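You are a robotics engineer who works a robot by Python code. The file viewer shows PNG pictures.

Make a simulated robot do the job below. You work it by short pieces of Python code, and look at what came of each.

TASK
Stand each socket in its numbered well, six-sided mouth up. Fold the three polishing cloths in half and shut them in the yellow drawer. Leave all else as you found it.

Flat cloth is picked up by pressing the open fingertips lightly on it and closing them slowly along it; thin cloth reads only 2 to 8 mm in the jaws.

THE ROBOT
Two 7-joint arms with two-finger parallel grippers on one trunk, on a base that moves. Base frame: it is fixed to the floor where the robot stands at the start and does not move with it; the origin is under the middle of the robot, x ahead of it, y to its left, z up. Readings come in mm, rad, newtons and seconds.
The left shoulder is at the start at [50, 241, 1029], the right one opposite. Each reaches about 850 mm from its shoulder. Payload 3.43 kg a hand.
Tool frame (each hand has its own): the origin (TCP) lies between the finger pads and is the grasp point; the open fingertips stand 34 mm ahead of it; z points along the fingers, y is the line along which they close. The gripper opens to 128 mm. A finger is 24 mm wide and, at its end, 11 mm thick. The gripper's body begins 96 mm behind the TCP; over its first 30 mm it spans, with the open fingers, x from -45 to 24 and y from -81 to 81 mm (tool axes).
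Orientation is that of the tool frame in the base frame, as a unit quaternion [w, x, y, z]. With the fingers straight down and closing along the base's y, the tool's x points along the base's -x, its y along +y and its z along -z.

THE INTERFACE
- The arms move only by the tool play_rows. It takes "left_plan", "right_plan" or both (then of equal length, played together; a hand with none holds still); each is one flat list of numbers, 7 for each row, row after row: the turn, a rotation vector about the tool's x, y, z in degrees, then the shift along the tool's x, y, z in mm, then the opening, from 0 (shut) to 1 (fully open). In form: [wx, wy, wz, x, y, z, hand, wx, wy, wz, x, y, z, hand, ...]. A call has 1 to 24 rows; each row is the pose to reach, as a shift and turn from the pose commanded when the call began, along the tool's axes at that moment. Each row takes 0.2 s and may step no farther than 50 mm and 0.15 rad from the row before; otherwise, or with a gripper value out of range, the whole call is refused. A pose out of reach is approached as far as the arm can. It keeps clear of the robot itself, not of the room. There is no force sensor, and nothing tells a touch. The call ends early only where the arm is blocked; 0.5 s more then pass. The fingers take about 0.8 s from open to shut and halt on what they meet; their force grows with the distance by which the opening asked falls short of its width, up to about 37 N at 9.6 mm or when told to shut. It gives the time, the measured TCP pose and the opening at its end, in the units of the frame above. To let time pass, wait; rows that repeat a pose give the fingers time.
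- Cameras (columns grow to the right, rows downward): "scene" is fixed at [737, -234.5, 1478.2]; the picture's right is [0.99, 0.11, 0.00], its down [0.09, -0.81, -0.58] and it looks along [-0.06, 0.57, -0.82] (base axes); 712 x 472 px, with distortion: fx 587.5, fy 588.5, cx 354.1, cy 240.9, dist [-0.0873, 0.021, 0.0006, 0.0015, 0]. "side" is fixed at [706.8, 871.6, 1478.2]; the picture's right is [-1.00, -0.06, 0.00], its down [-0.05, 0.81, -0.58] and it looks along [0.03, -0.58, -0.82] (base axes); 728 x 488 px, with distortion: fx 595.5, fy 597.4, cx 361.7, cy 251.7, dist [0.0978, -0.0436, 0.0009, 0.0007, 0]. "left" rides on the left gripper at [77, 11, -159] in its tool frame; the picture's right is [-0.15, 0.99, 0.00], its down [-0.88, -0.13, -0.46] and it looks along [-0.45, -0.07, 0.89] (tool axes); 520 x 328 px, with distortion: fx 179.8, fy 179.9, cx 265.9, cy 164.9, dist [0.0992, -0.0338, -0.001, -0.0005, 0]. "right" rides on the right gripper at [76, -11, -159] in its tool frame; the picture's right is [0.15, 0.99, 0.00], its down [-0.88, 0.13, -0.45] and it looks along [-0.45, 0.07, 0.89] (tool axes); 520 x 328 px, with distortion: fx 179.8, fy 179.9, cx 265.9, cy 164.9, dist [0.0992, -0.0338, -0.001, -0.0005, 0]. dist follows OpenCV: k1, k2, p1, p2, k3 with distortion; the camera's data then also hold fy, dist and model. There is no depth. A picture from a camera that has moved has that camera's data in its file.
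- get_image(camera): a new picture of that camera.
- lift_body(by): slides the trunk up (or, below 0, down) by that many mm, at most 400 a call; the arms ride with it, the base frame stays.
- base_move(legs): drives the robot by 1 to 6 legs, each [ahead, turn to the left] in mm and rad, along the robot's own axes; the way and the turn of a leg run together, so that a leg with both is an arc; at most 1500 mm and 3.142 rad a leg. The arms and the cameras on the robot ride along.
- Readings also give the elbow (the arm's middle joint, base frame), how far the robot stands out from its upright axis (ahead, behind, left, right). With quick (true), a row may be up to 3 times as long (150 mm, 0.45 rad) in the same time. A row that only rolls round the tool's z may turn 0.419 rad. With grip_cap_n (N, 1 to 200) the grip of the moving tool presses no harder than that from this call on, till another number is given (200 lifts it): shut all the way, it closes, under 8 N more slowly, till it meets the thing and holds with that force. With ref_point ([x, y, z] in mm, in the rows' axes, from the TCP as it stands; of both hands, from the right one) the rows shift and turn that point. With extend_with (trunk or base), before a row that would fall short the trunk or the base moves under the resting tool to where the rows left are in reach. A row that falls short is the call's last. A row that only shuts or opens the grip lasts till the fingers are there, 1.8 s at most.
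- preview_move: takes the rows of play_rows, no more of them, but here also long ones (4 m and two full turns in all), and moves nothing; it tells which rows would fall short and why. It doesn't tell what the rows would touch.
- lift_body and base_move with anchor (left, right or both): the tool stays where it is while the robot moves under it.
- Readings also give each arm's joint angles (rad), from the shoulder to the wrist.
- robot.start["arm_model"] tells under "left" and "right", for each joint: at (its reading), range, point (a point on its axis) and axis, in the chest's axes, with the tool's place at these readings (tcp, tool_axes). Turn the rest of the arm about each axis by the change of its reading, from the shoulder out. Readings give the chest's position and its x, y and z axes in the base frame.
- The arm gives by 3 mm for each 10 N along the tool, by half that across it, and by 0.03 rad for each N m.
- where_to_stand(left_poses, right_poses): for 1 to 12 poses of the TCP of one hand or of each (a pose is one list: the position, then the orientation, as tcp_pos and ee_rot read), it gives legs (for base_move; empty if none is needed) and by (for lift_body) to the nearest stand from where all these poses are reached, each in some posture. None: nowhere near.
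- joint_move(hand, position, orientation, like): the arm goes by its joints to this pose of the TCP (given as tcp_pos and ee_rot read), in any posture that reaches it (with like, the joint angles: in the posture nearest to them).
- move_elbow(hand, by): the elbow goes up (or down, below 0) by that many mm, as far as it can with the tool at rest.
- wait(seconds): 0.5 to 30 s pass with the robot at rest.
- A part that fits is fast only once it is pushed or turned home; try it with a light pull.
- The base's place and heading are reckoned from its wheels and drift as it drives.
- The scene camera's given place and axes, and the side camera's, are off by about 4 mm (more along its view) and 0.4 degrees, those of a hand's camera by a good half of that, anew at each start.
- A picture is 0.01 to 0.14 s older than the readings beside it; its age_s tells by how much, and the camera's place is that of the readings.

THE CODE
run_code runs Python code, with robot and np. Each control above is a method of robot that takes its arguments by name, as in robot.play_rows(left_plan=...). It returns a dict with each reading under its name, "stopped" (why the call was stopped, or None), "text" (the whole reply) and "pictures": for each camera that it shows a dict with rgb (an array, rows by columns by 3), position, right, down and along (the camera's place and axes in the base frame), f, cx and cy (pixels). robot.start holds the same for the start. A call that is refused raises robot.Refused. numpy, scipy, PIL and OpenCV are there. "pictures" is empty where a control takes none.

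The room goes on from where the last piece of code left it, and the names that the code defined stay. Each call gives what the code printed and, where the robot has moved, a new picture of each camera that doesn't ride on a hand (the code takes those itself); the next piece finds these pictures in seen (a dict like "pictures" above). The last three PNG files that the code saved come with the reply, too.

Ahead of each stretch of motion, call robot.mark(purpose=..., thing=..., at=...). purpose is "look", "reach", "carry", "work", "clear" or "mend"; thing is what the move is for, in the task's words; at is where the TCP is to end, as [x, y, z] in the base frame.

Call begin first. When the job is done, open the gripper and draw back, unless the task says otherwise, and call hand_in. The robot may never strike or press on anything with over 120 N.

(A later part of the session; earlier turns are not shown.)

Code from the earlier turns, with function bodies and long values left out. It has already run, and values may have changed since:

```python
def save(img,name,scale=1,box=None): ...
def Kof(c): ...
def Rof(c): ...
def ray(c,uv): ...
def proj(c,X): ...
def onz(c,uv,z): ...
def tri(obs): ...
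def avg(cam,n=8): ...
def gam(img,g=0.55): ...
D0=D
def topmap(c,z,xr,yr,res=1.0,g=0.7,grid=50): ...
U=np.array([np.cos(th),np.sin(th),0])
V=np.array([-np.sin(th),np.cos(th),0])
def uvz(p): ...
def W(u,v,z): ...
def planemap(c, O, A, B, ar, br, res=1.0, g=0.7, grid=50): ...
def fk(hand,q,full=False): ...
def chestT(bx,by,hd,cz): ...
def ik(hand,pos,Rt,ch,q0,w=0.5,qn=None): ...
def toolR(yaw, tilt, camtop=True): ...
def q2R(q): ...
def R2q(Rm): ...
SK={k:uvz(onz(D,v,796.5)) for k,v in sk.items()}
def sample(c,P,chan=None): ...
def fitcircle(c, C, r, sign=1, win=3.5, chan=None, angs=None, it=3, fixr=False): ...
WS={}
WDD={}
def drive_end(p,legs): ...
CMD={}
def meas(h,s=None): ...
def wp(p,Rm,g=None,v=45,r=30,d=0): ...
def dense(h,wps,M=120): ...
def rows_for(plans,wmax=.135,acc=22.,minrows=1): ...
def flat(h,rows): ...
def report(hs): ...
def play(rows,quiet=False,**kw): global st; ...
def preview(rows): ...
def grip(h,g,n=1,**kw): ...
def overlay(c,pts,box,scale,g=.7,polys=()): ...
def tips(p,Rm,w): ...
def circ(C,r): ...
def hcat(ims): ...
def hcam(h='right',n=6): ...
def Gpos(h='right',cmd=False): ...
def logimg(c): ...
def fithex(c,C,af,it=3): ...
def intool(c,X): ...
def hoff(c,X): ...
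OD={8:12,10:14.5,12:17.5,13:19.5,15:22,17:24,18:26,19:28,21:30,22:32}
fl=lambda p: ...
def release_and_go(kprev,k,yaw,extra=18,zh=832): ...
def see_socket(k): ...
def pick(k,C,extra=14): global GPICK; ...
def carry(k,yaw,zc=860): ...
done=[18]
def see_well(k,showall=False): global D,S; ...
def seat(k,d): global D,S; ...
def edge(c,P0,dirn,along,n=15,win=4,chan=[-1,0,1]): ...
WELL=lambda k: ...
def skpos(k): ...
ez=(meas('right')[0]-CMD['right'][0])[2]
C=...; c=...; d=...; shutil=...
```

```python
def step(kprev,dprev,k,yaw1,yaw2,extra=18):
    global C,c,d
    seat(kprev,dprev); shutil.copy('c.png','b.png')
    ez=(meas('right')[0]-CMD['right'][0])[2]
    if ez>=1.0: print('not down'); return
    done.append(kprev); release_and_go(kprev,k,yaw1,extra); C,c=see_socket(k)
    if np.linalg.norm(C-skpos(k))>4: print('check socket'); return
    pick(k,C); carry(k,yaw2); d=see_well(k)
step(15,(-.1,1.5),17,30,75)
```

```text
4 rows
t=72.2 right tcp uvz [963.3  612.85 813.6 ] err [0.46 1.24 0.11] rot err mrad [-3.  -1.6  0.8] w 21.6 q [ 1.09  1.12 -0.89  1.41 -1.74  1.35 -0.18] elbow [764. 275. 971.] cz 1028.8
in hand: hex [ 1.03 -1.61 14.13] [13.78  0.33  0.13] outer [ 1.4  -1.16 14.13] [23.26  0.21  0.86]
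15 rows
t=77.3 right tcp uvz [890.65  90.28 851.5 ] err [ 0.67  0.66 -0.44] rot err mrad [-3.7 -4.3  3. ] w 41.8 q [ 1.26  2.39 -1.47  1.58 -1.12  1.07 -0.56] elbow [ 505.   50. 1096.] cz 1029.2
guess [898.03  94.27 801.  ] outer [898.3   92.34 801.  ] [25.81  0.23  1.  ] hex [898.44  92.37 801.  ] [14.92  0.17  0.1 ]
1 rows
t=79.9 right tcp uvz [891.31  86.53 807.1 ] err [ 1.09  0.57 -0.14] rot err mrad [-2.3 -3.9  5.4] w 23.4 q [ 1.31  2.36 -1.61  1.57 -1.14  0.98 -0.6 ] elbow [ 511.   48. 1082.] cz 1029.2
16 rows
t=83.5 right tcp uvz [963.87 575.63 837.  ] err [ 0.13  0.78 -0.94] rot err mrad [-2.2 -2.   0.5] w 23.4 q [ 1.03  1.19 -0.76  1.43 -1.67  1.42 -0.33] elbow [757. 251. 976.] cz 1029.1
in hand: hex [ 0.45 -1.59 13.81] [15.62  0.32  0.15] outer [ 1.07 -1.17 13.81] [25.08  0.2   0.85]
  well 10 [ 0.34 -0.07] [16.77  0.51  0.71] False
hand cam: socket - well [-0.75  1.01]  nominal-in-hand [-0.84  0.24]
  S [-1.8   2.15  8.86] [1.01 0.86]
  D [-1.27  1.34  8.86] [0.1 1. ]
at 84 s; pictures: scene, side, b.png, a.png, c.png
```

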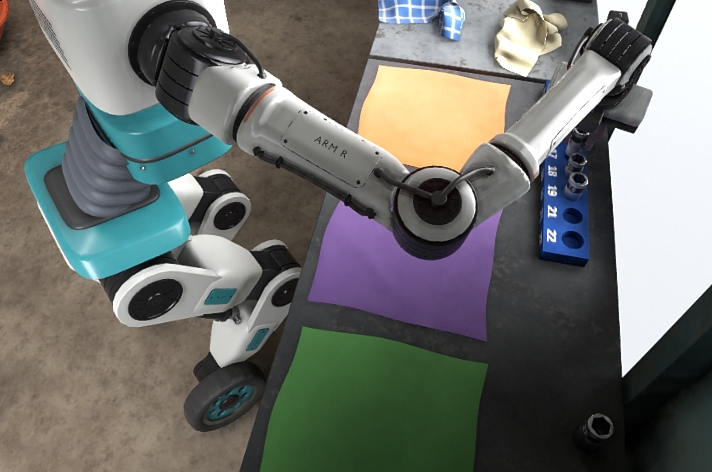

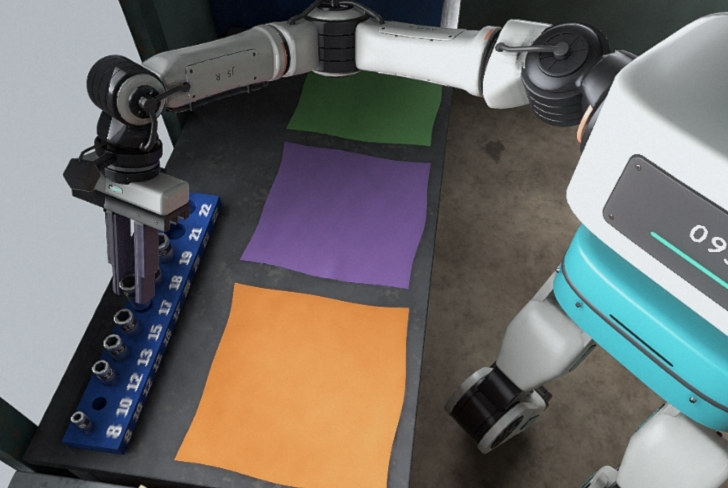

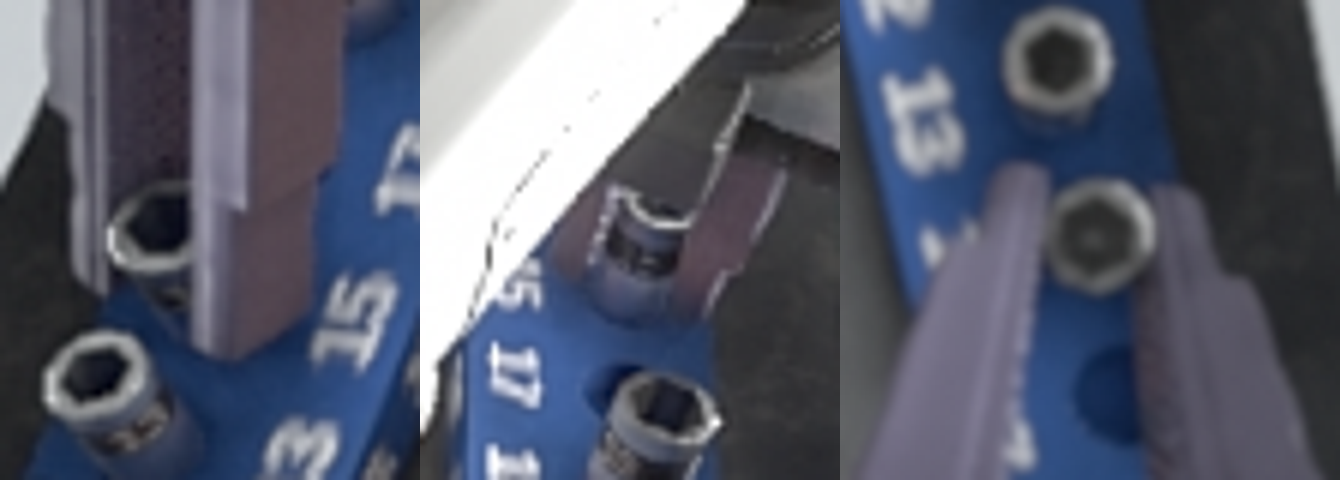

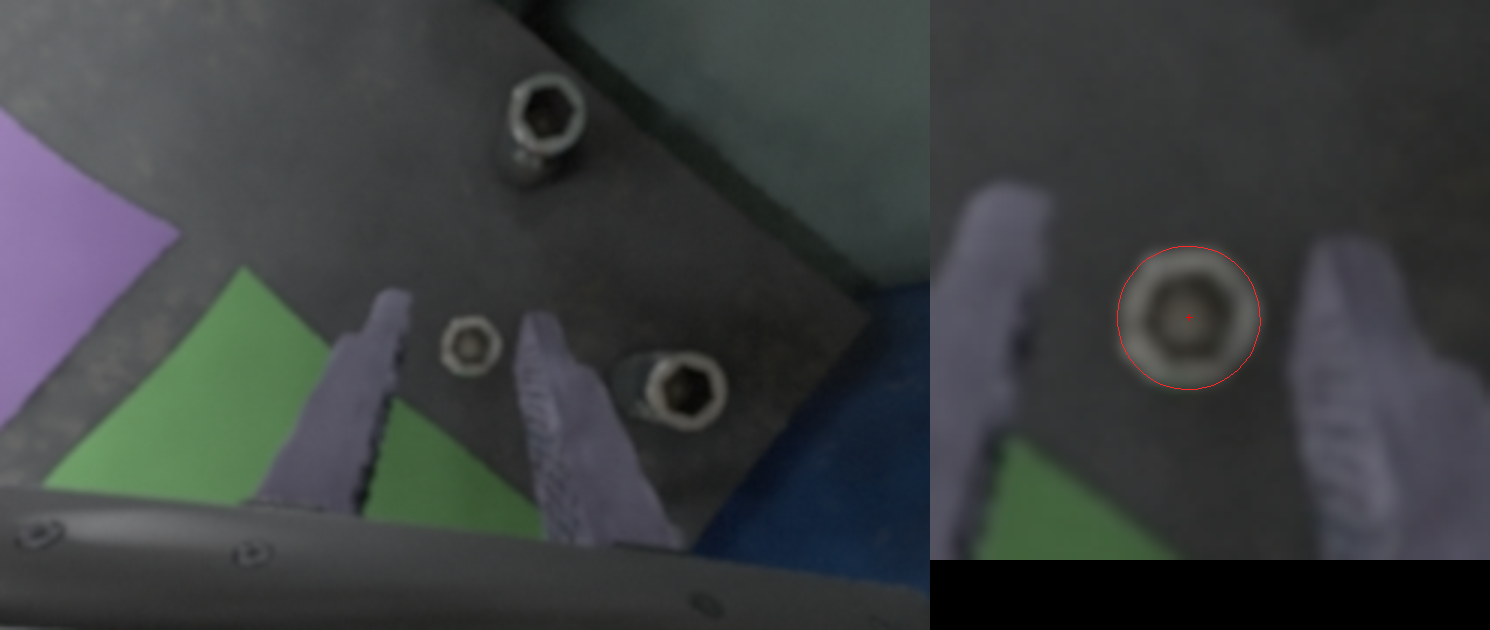

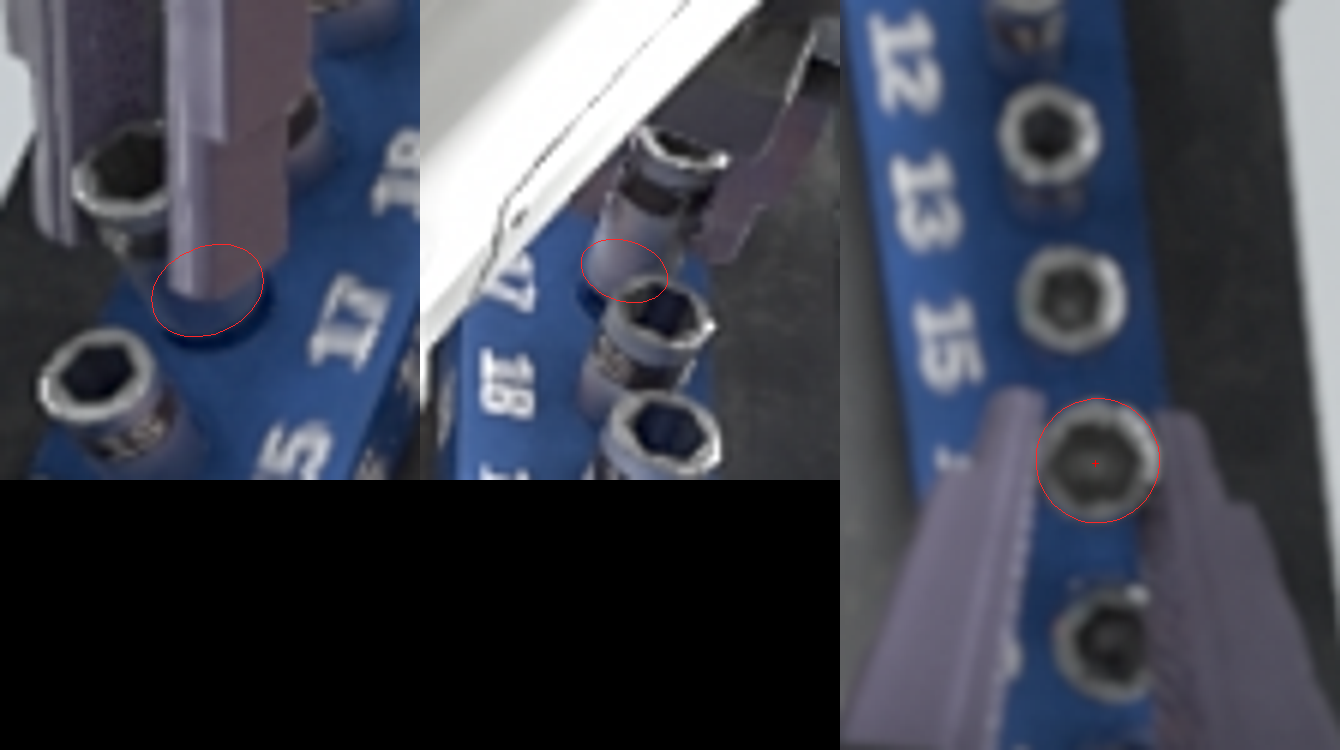

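```python
for k,px in ((21,(110+547/3,40+113/3)),(22,(110+687/3,40+391/3))):
    g=onz(c,px,801); b=fitcircle(c,g,15.5,-1); a=fithex(c,b[0],21.5); print(k,uvz(b[0]),2*b[1],b[2],'hex',uvz(a[0]),a[1:],uvz(skpos(k)))
step(17,(-.8,1.1),21,25,70)
```

```text
21 [991.99 125.82 801.  ] 30.84745793182152 0.1122004829968164 hex [992.57 125.51 801.  ] (np.float64(18.16097647427485), np.float64(0.4306355230981433), np.float64(0.13479742019942798)) [990.53 126.56 801.  ]
22 [939.97   7.59 801.  ] 33.38253102557797 0.1978355022351579 hex [940.1    7.26 801.  ] (np.float64(18.880076858777585), np.float64(0.5018414428696817), np.float64(0.10112269145975183)) [940.05  11.84 801.  ]
4 rows
t=84.7 right tcp uvz [965.15 574.85 814.1 ] err [ 0.61  1.1  -0.18] rot err mrad [-2.2 -2.   0.5] w 23.4 q [ 0.98  1.2  -0.77  1.43 -1.67  1.37 -0.34] elbow [756. 248. 971.] cz 1029.2
in hand: hex [ 0.45 -1.66 13.81] [15.62  0.37  0.16] outer [ 0.79 -1.33 13.81] [25.23  0.2   0.86]
14 rows
t=89.0 right tcp uvz [983.12 123.19 851.2 ] err [ 1.01  0.56 -0.74] rot err mrad [ 6.  -0.4  4.6] w 48.2 q [ 1.05  2.11 -1.34  1.33 -1.08  1.02 -0.43] elbow [ 595.   77. 1104.] cz 1028.4
guess [990.53 126.56 801.  ] outer [991.58 125.67 801.  ] [31.56  0.3   1.  ] hex [991.59 125.67 801.  ] [19.23  0.44  0.09]
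1 rows
t=91.4 right tcp uvz [983.3 120.3 806.2] err [ 0.58  0.46 -1.04] rot err mrad [ 6.  -0.4  4.6] w 29.5 q [ 1.08  2.08 -1.48  1.33 -1.05  0.91 -0.47] elbow [ 601.   78. 1092.] cz 1028.4
13 rows
t=94.5 right tcp uvz [964.45 448.5  837.6 ] err [ 0.86  0.23 -0.34] rot err mrad [ 0.9 -4.8  4.5] w 29.5 q [ 0.83  1.62 -0.79  1.56 -1.35  1.21 -0.45] elbow [ 707.  152. 1039.] cz 1028.4
in hand: hex [ 0.96 -1.85 14.71] [19.75  0.48  0.1 ] outer [ 1.75 -1.27 14.71] [30.89  0.29  0.82]
  well 22 [0.27 0.95] [32.09  0.29  0.76] False
hand cam: socket - well [0.07 1.15]  nominal-in-hand [-0.09 -0.23]
  S [-0.16  0.51 10.4 ] [0.2 1. ]
  D [-0.36  0.34 10.4 ] [0.1 0.9]
at 94 s; pictures: scene, side, b.png, a.png, c.png
```

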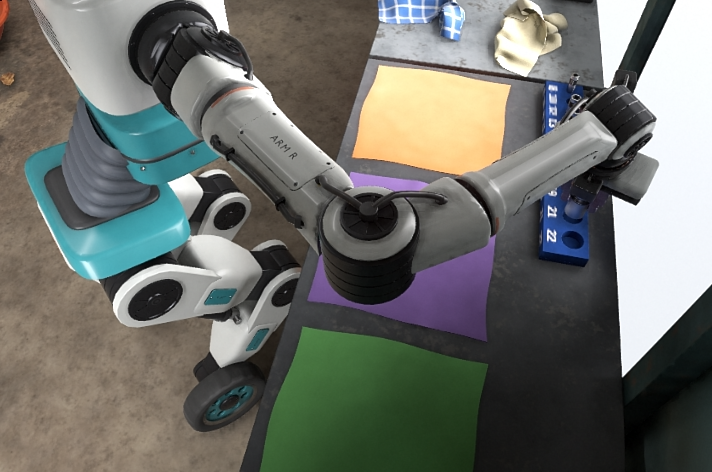

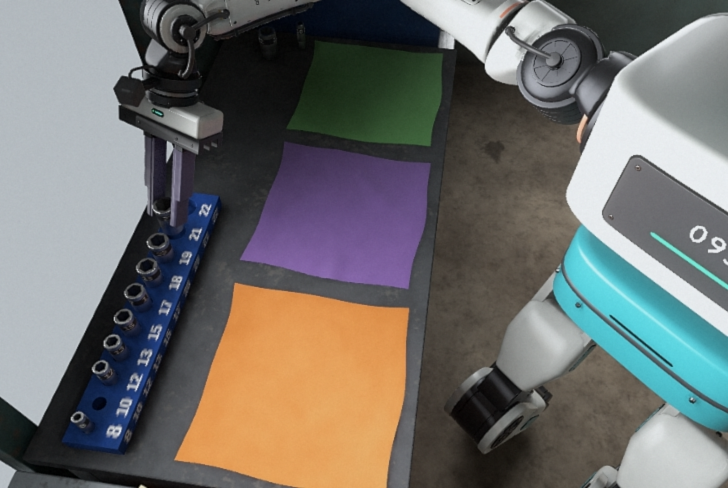

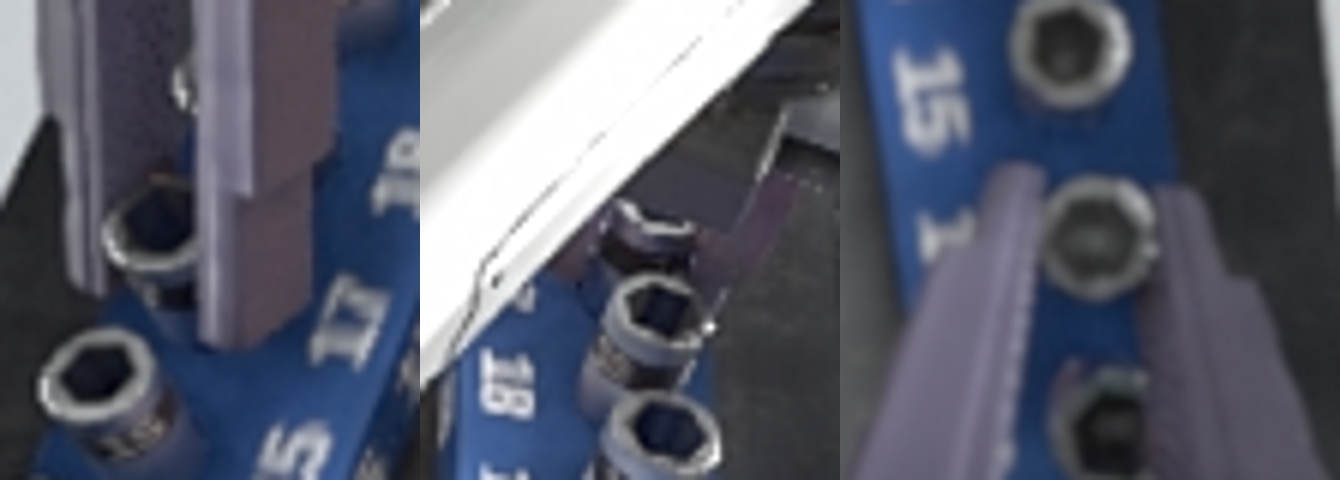

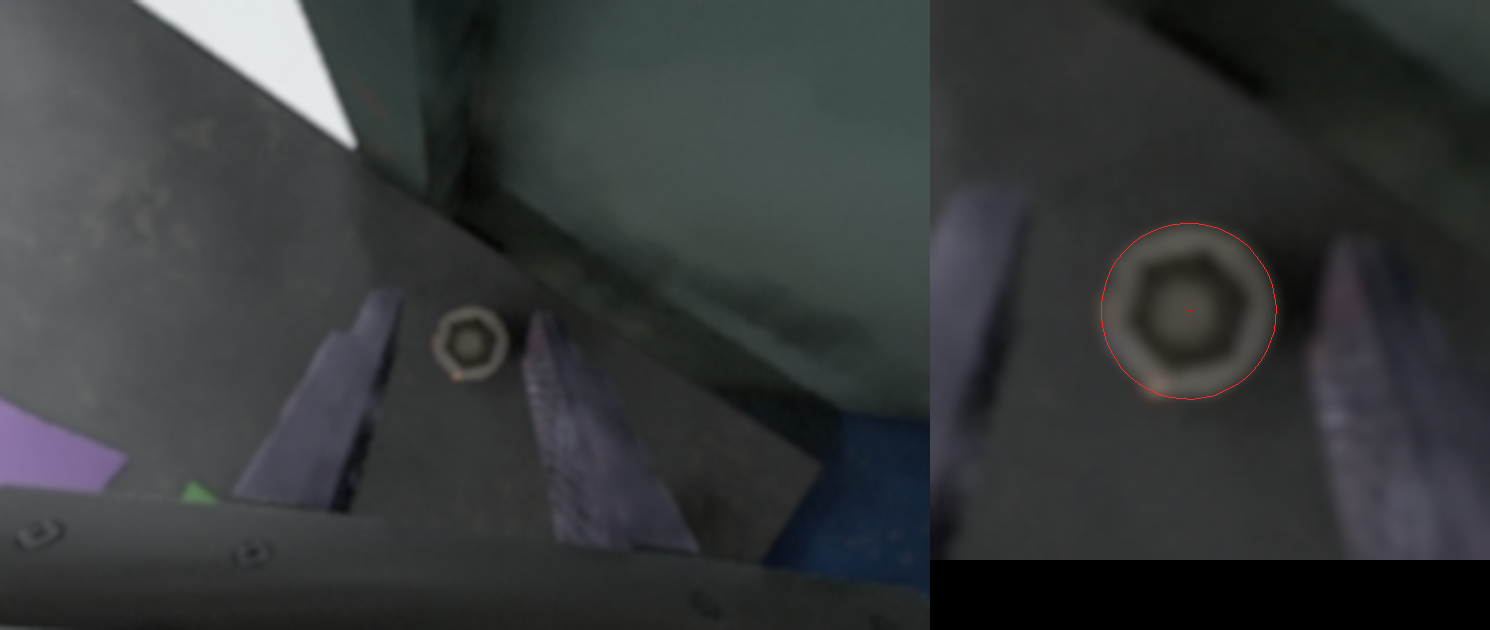

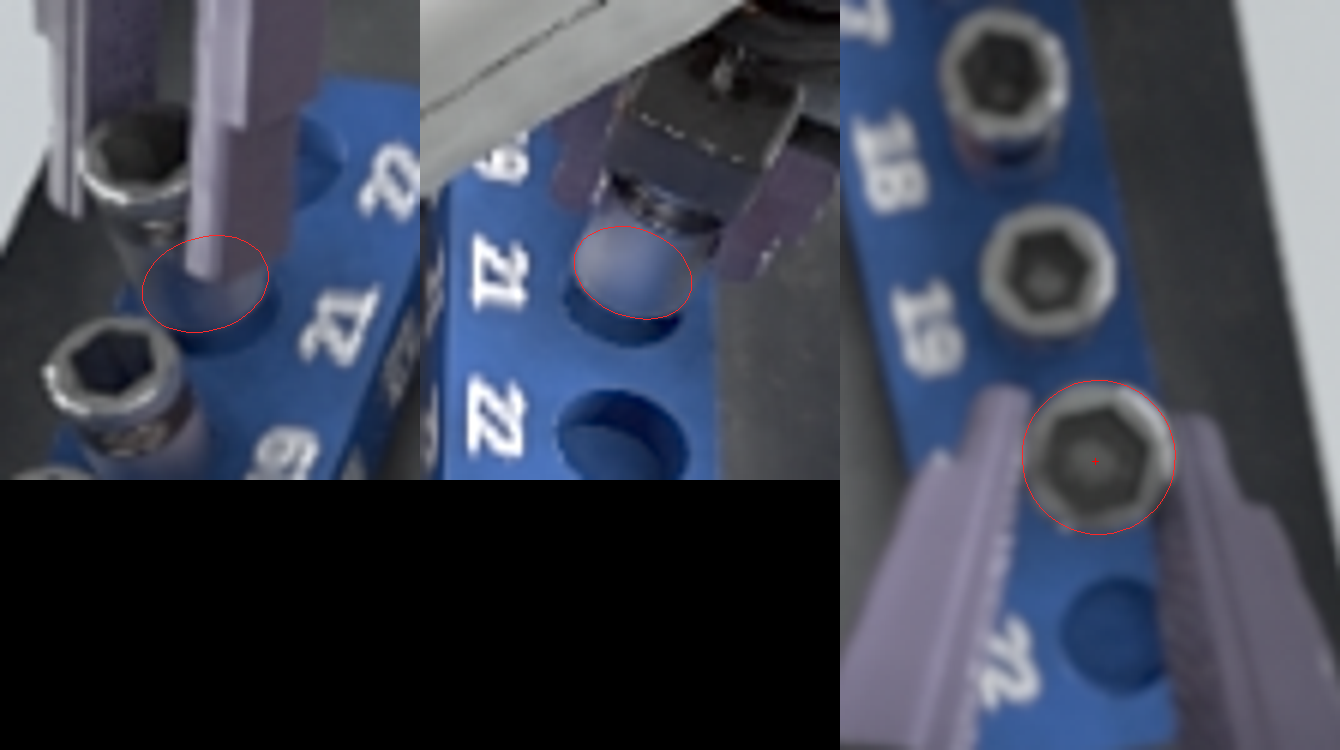

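```python
SKR={22:W(940,7.5,801),10:W(884,-25,801)}
def skpos(k): return SKR[k].copy()
step(21,(-.1,.5),22,-40,62)
```

```text
4 rows
t=95.6 right tcp uvz [964.63 448.72 812.8 ] err [0.94 0.95 0.07] rot err mrad [ 3.9 -5.2  3. ] w 29.5 q [ 0.79  1.62 -0.83  1.56 -1.34  1.13 -0.47] elbow [ 708.  153. 1038.] cz 1028.4
in hand: hex [ 0.96 -1.71 14.72] [19.81  0.44  0.12] outer [ 1.54 -1.24 14.72] [30.98  0.2   0.89]
18 rows
t=100.3 right tcp uvz [933.43  14.23 850.9 ] err [ 0.56  0.75 -1.04] rot err mrad [-0.1 -3.1  1.2] w 49.7 q [ 0.76  2.27 -1.37  1.49 -1.37  0.89  0.9 ] elbow [ 574.   92. 1165.] cz 1029.3
guess [940.    7.5 801. ] outer [941.52  10.56 801.  ] [33.87  0.1   1.  ] hex [941.59  10.59 801.  ] [20.08  0.44  0.1 ]
1 rows
t=102.8 right tcp uvz [933.94  15.18 806.9 ] err [ 0.98  0.4  -0.34] rot err mrad [-1.1 -0.5  0.7] w 31.7 q [ 0.76  2.21 -1.47  1.5  -1.42  0.78  0.96] elbow [ 588.   93. 1154.] cz 1029.3
19 rows
t=107.0 right tcp uvz [963.47 403.4  836.9 ] err [ 0.9   1.12 -1.04] rot err mrad [ 0.1 -5.1 -2.9] w 31.7 q [ 0.84  1.77 -0.92  1.63 -1.28  1.09 -0.38] elbow [ 681.  128. 1069.] cz 1029.1
in hand: hex [ 1.29 -1.8  14.02] [20.73  0.45  0.13] outer [ 2.08 -1.29 14.02] [32.62  0.3   0.9 ]
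hand cam: socket - well [0.55 2.25]  nominal-in-hand [0.02 0.62]
  S [0.12 0.64 9.02] [0.11 1.  ]
  D [0.25 2.11 9.02] [0.22 0.9 ]
at 107 s; pictures: scene, side, b.png, a.png, c.png
```

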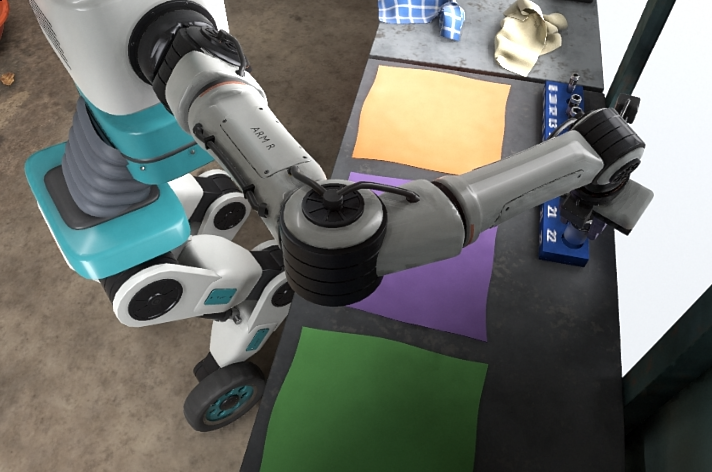

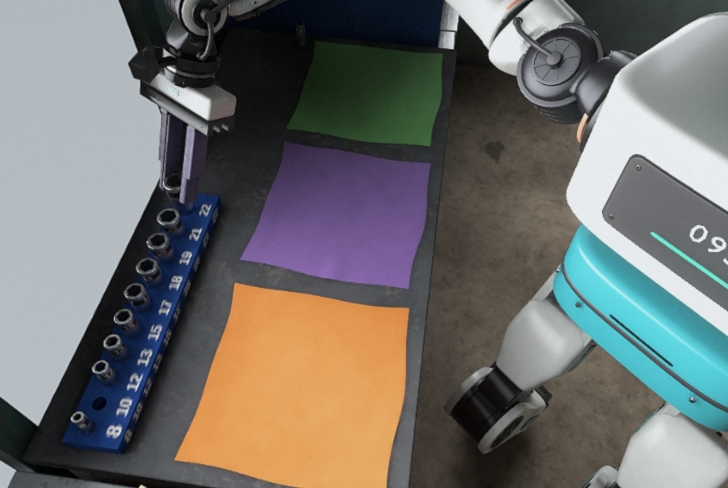

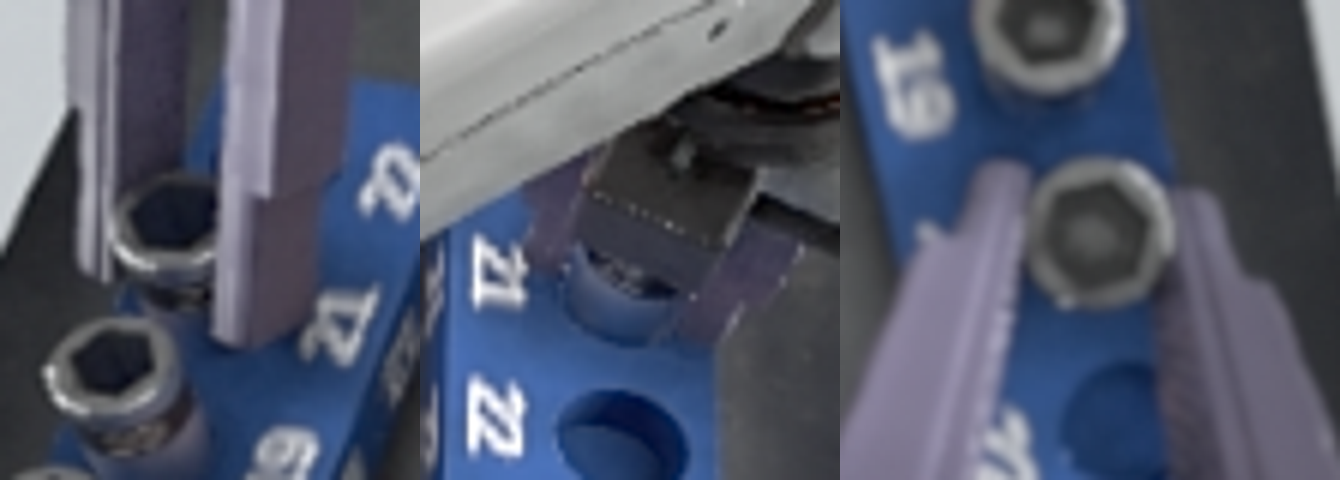

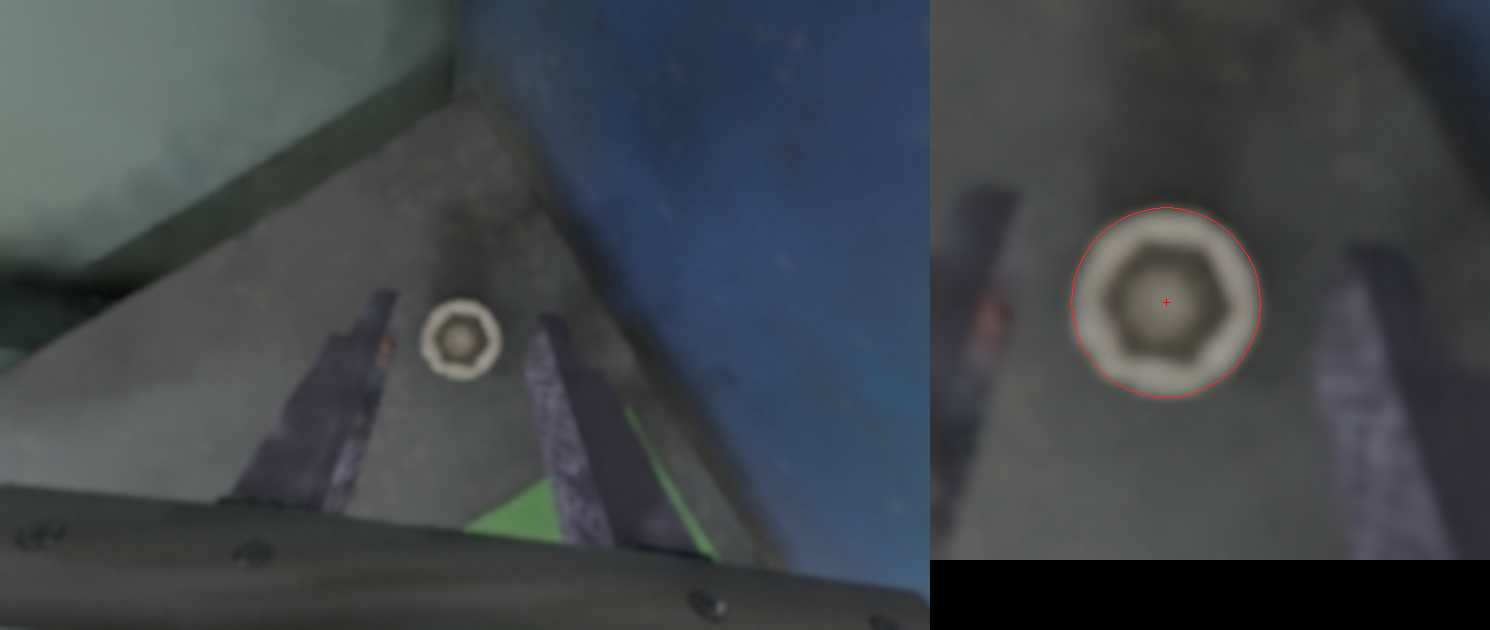

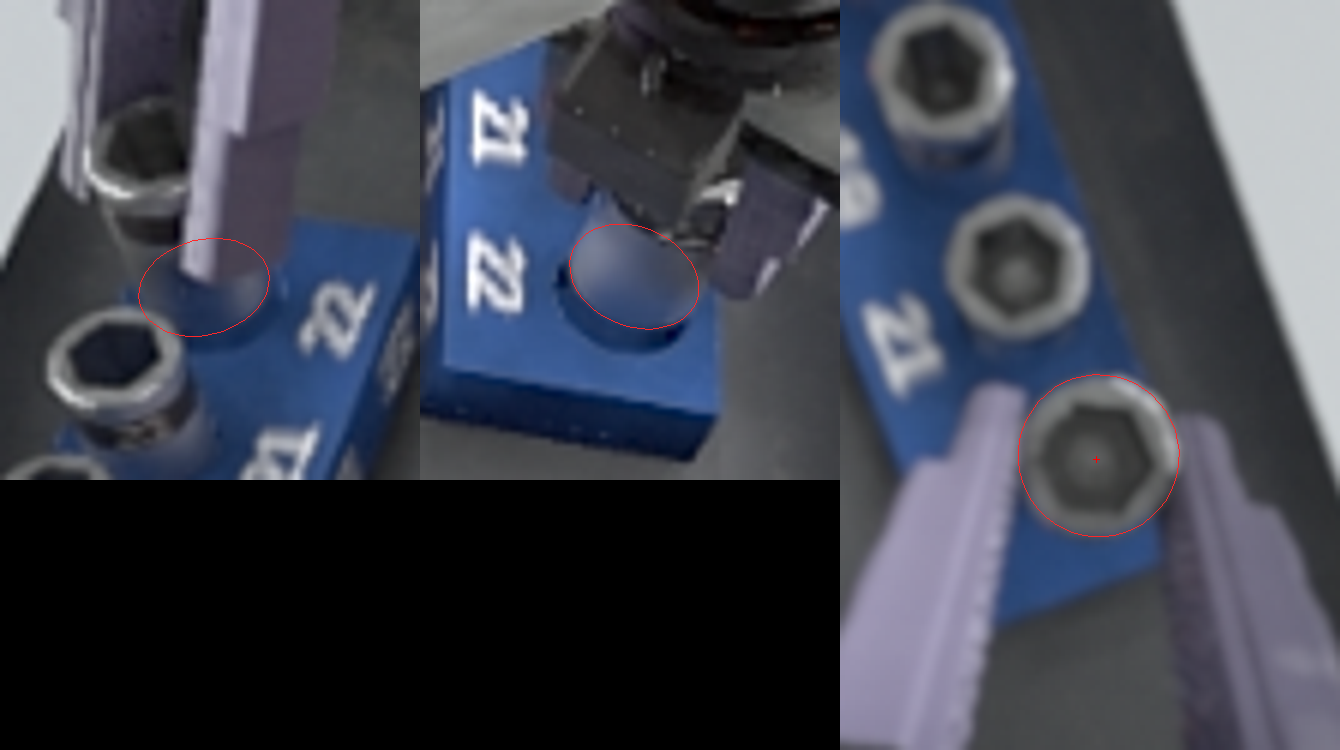

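```python
SKR[10]=W(886,-22,801)
seat(22,(.2,1.2)); shutil.copy('c.png','b.png')
ez=(meas('right')[0]-CMD['right'][0])[2]
if ez<1.0:
    done.append(22); release_and_go(22,10,-68,18); C,c=see_socket(10)
```

```text
4 rows
t=108.5 right tcp uvz [963.33 401.78 813.7 ] err [ 0.95  0.7  -0.42] rot err mrad [2.3 4.4 5.5] w 31.7 q [ 0.82  1.76 -0.96  1.61 -1.26  1.03 -0.42] elbow [ 683.  129. 1067.] cz 1029.1
in hand: hex [ 1.28 -1.8  14.03] [20.67  0.5   0.09] outer [ 1.75 -1.45 14.03] [32.99  0.29  0.9 ]
21 rows
t=114.2 right tcp uvz [883.49 -12.78 850.9 ] err [ 0.98  0.6  -1.04] rot err mrad [-1.6 -2.2  4.8] w 34.9 q [ 0.64  2.32 -1.39  1.54 -1.38  0.97  1.4 ] elbow [ 573.  105. 1189.] cz 1028.8
guess [886. -22. 801.] outer [887.29 -23.39 801.  ] [17.35  0.18  1.  ] hex [887.38 -23.67 801.  ] [7.3  0.03 0.13]
at 114 s; pictures: scene, side, c.png, b.png, a.png
```

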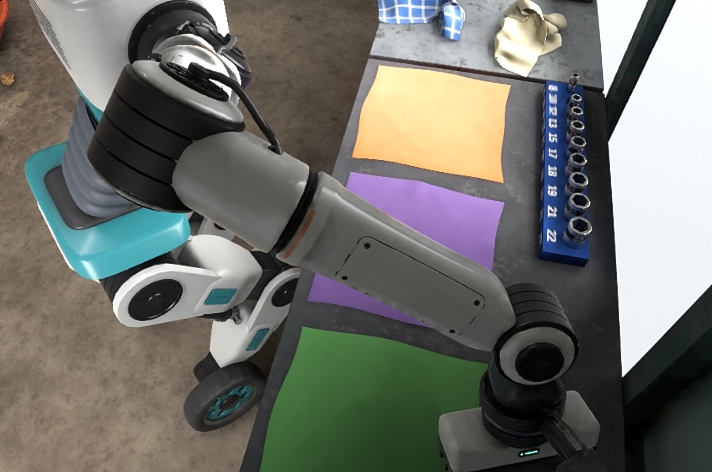

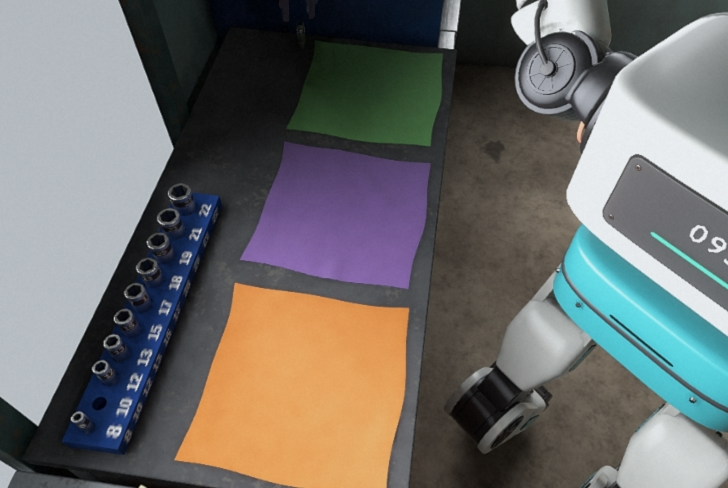

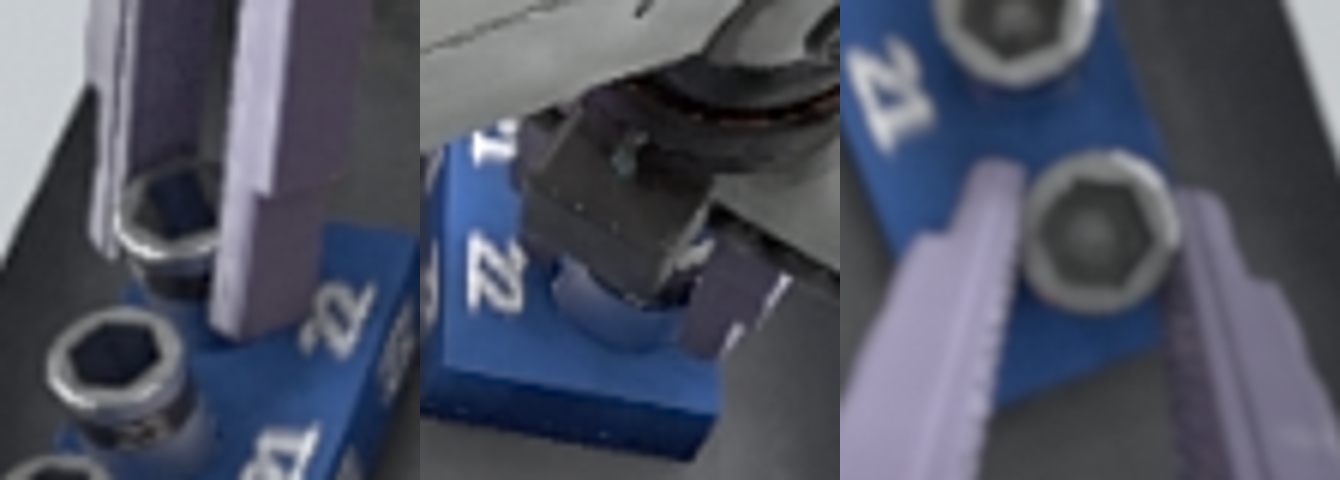

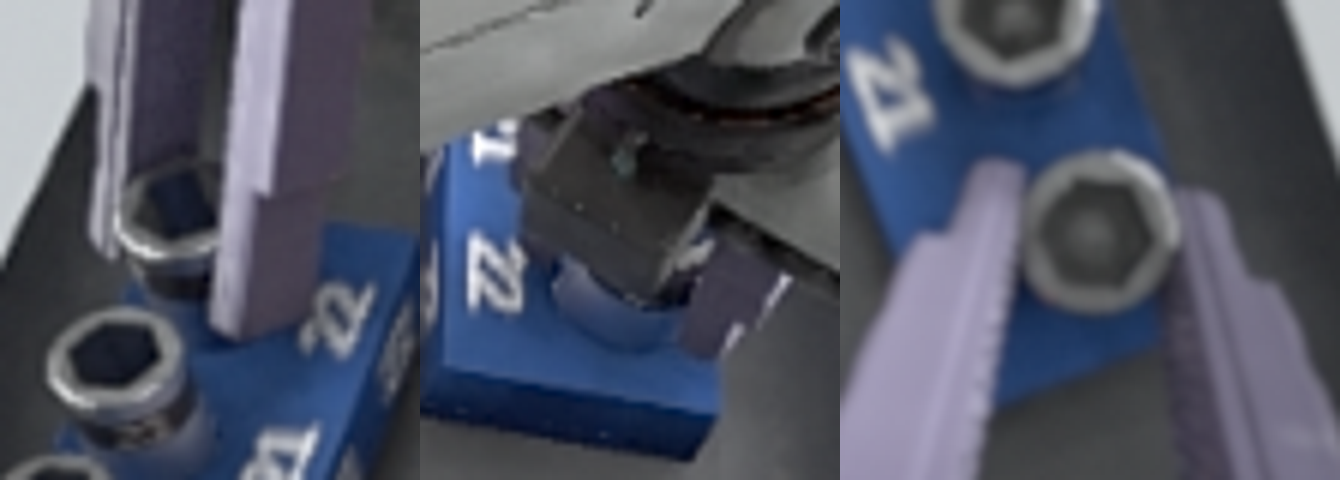

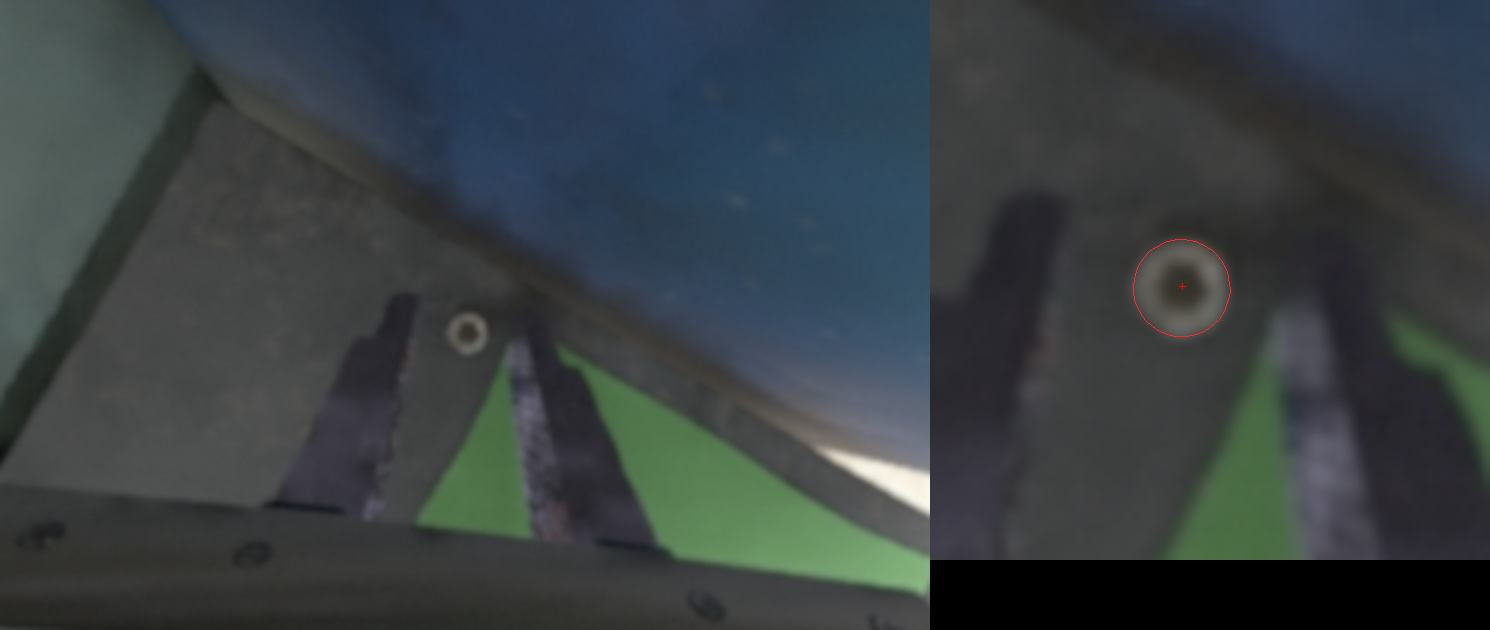

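```python
c10=c
OD[10]=14.7
pick(10,C)
def carry(k,yaw,zc=860):
    Rm=CMD['right'][1]; g0=Gpos(cmd=True); R2_=toolR(yaw,25); tg=WELL(k)+1.3*R2_[:,1]-W(1.0,.8,0); tg[2]=818
    robot.mark(purpose='carry',thing=f'socket {k}',at=fl(tg-22*R2_[:,2]-[0,0,25]))
    a=g0+W(0,25,0); a[2]=845; b=tg.copy(); b[2]=zc+6; m=W(925,330,868)
    rows=rows_for({'right':[wp(a,Rm,r=28,d=22),wp(m,toolR(8,25),r=100,d=22),wp(b,R2_,r=16,d=22),wp(tg,R2_,v=25,d=22)]},wmax=.148)
    r=preview(rows)
    if 'fall short' not in r['text']: play(rows); return True
if carry(10,85): d=see_well(10)
```

```text
1 rows
t=116.6 right tcp uvz [882.9  -14.95 806.4 ] err [ 1.31  1.04 -0.84] rot err mrad [-1.3 -2.5  3.2] w 15.1 q [ 0.67  2.25 -1.48  1.54 -1.44  0.88  1.47] elbow [ 586.  102. 1172.] cz 1029.6
23 rows: every row is in reach
23 rows
t=122.2 right tcp uvz [965.2 714.1 837.6] err [ 0.55  0.74 -0.34] rot err mrad [ 4.6 -1.1  3.2] w 14.8 q [-1.17  2.4   0.79  1.   -0.76  0.98 -0.67] elbow [ 766.  388. 1109.] cz 1028.0
in hand: hex [ 2.22 -1.33 14.52] [8.16 0.08 0.15] outer [ 2.71 -1.15 14.52] [16.72  0.21  0.75]
hand cam: socket - well [-0.2   2.48]  nominal-in-hand [-0.46  0.03]
  S [-2.57  1.98 10.23] [0.5  0.98]
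  D [ 1.05  1.23 10.23] [0.13 1.  ]
at 122 s; pictures: scene, side, c.png
```

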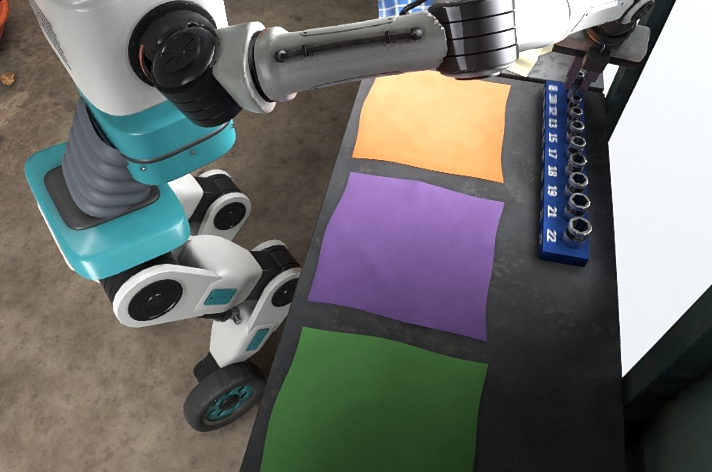

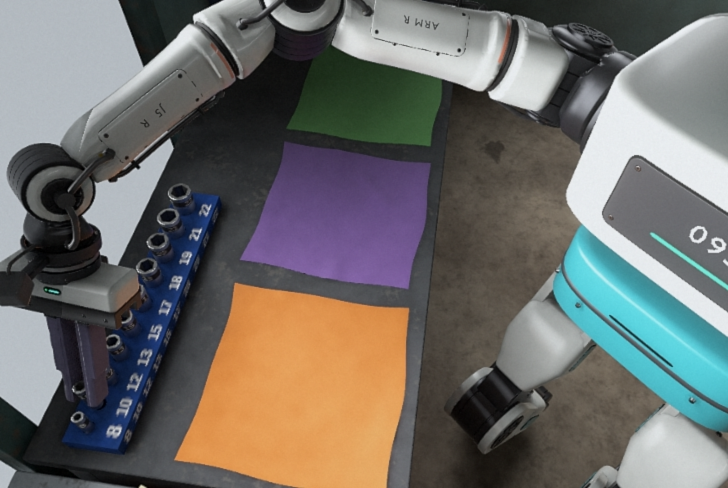

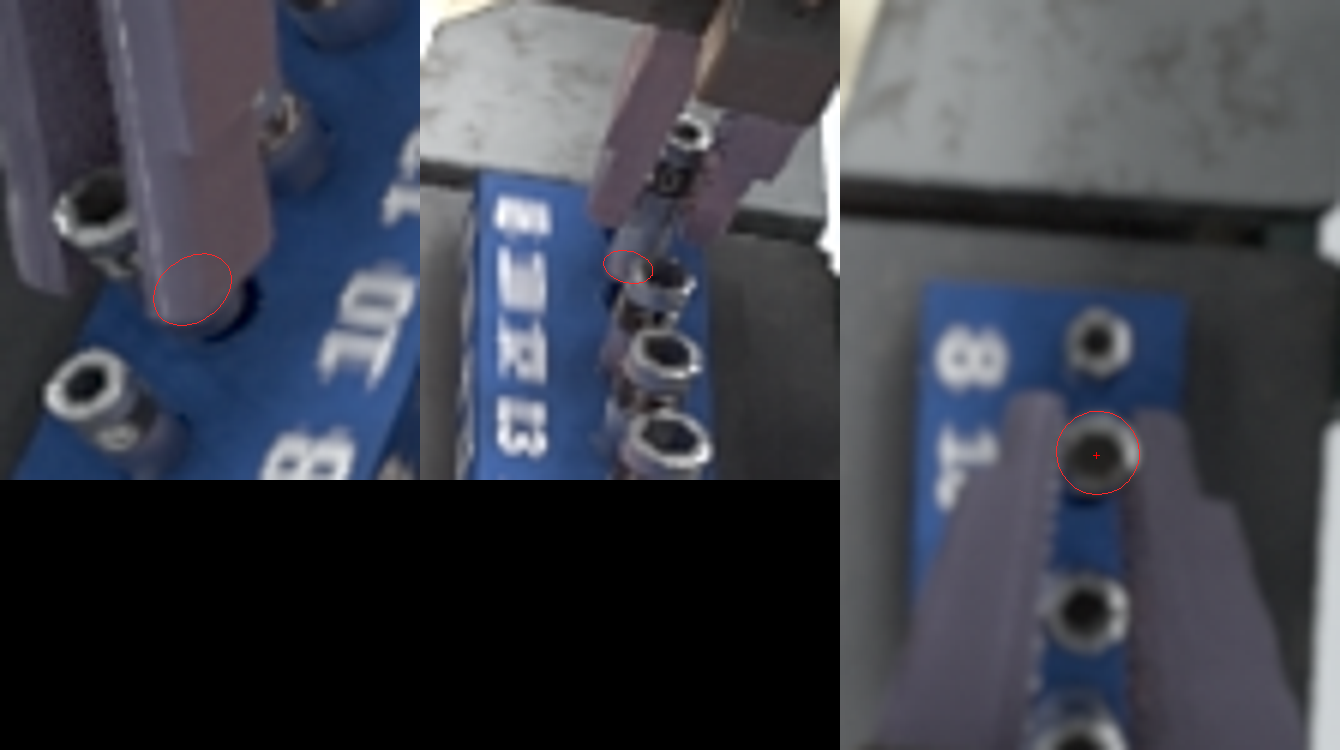

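```python
D=avg('side',16); S=avg('scene',16); c=hcam(n=10)
def cyl(ref,du,dv,zb,r): 
    return [circ(W(ref[0]+du,ref[1]+dv,zb),r),circ(W(ref[0]+du,ref[1]+dv,zb+50),r),circ(W(ref[0],ref[1],767),8.3)]
uD=proj(D,W(*WDD[10])).astype(int); uS=proj(S,W(*WS[10])).astype(int)
bD=(uD[0]-32,uD[1]-26,uD[0]+14,uD[1]+14); bS=(uS[0]-14,uS[1]-36,uS[0]+22,uS[1]+10)
hcat([overlay(D,[],bD,16,g=.55),overlay(D,[],bD,16,g=.55,polys=cyl(WDD[10],-.2,2.5,777.2,7.5))]).save('a.png')
hcat([overlay(S,[],bS,16),overlay(S,[],bS,16,polys=cyl(WS[10],-.2,2.5,777.2,7.5))]).save('b.png')
print('end',edge(c,WELL(8)+W(-27,19,0),V,5*U),'front',edge(c,WELL(8)+W(-45,10,0),-U,6*V),'back',edge(c,WELL(8)+W(24,10,0),U,5*V))
print('D end',edge(D0,W(*WDD[8])+W(-27,19,0),V,5*U),'front',edge(D0,W(*WDD[8])+W(-45,10,0),-U,6*V),'back',edge(D0,W(*WDD[8])+W(24,10,0),U,5*V))
for k in (8,12): b=fithex(c,WELL(k)+[0,0,35.5],k); print(k,uvz(b[0]-WELL(k)),b[1:])
overlay(c,[],(240,115,295,195),12,polys=[circ(WELL(10),8.3)]).save('c.png')
```

```text
end (np.float64(-0.2999999999999967), np.float64(0.05734883511361756)) front (np.float64(-0.7999999999999972), np.float64(0.18571184369578841)) back (np.float64(1.0000000000000044), np.float64(0.13564659966250553))
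D end (np.float64(0.7000000000000046), np.float64(0.1200000000000003)) front (np.float64(-0.7999999999999972), np.float64(0.2777688887466624)) back (np.float64(0.1000000000000032), np.float64(0.12000000000000009))
8 [ 0.26 -0.19 35.5 ] (np.float64(5.069493393678452), np.float64(0.014721341493227139), np.float64(0.09955909213082426))
12 [ 0.5  -1.51 35.5 ] (np.float64(9.271691803937252), np.float64(0.14538884980291045), np.float64(0.093123804453902))
at 122 s; pictures: a.png, b.png, c.png
```

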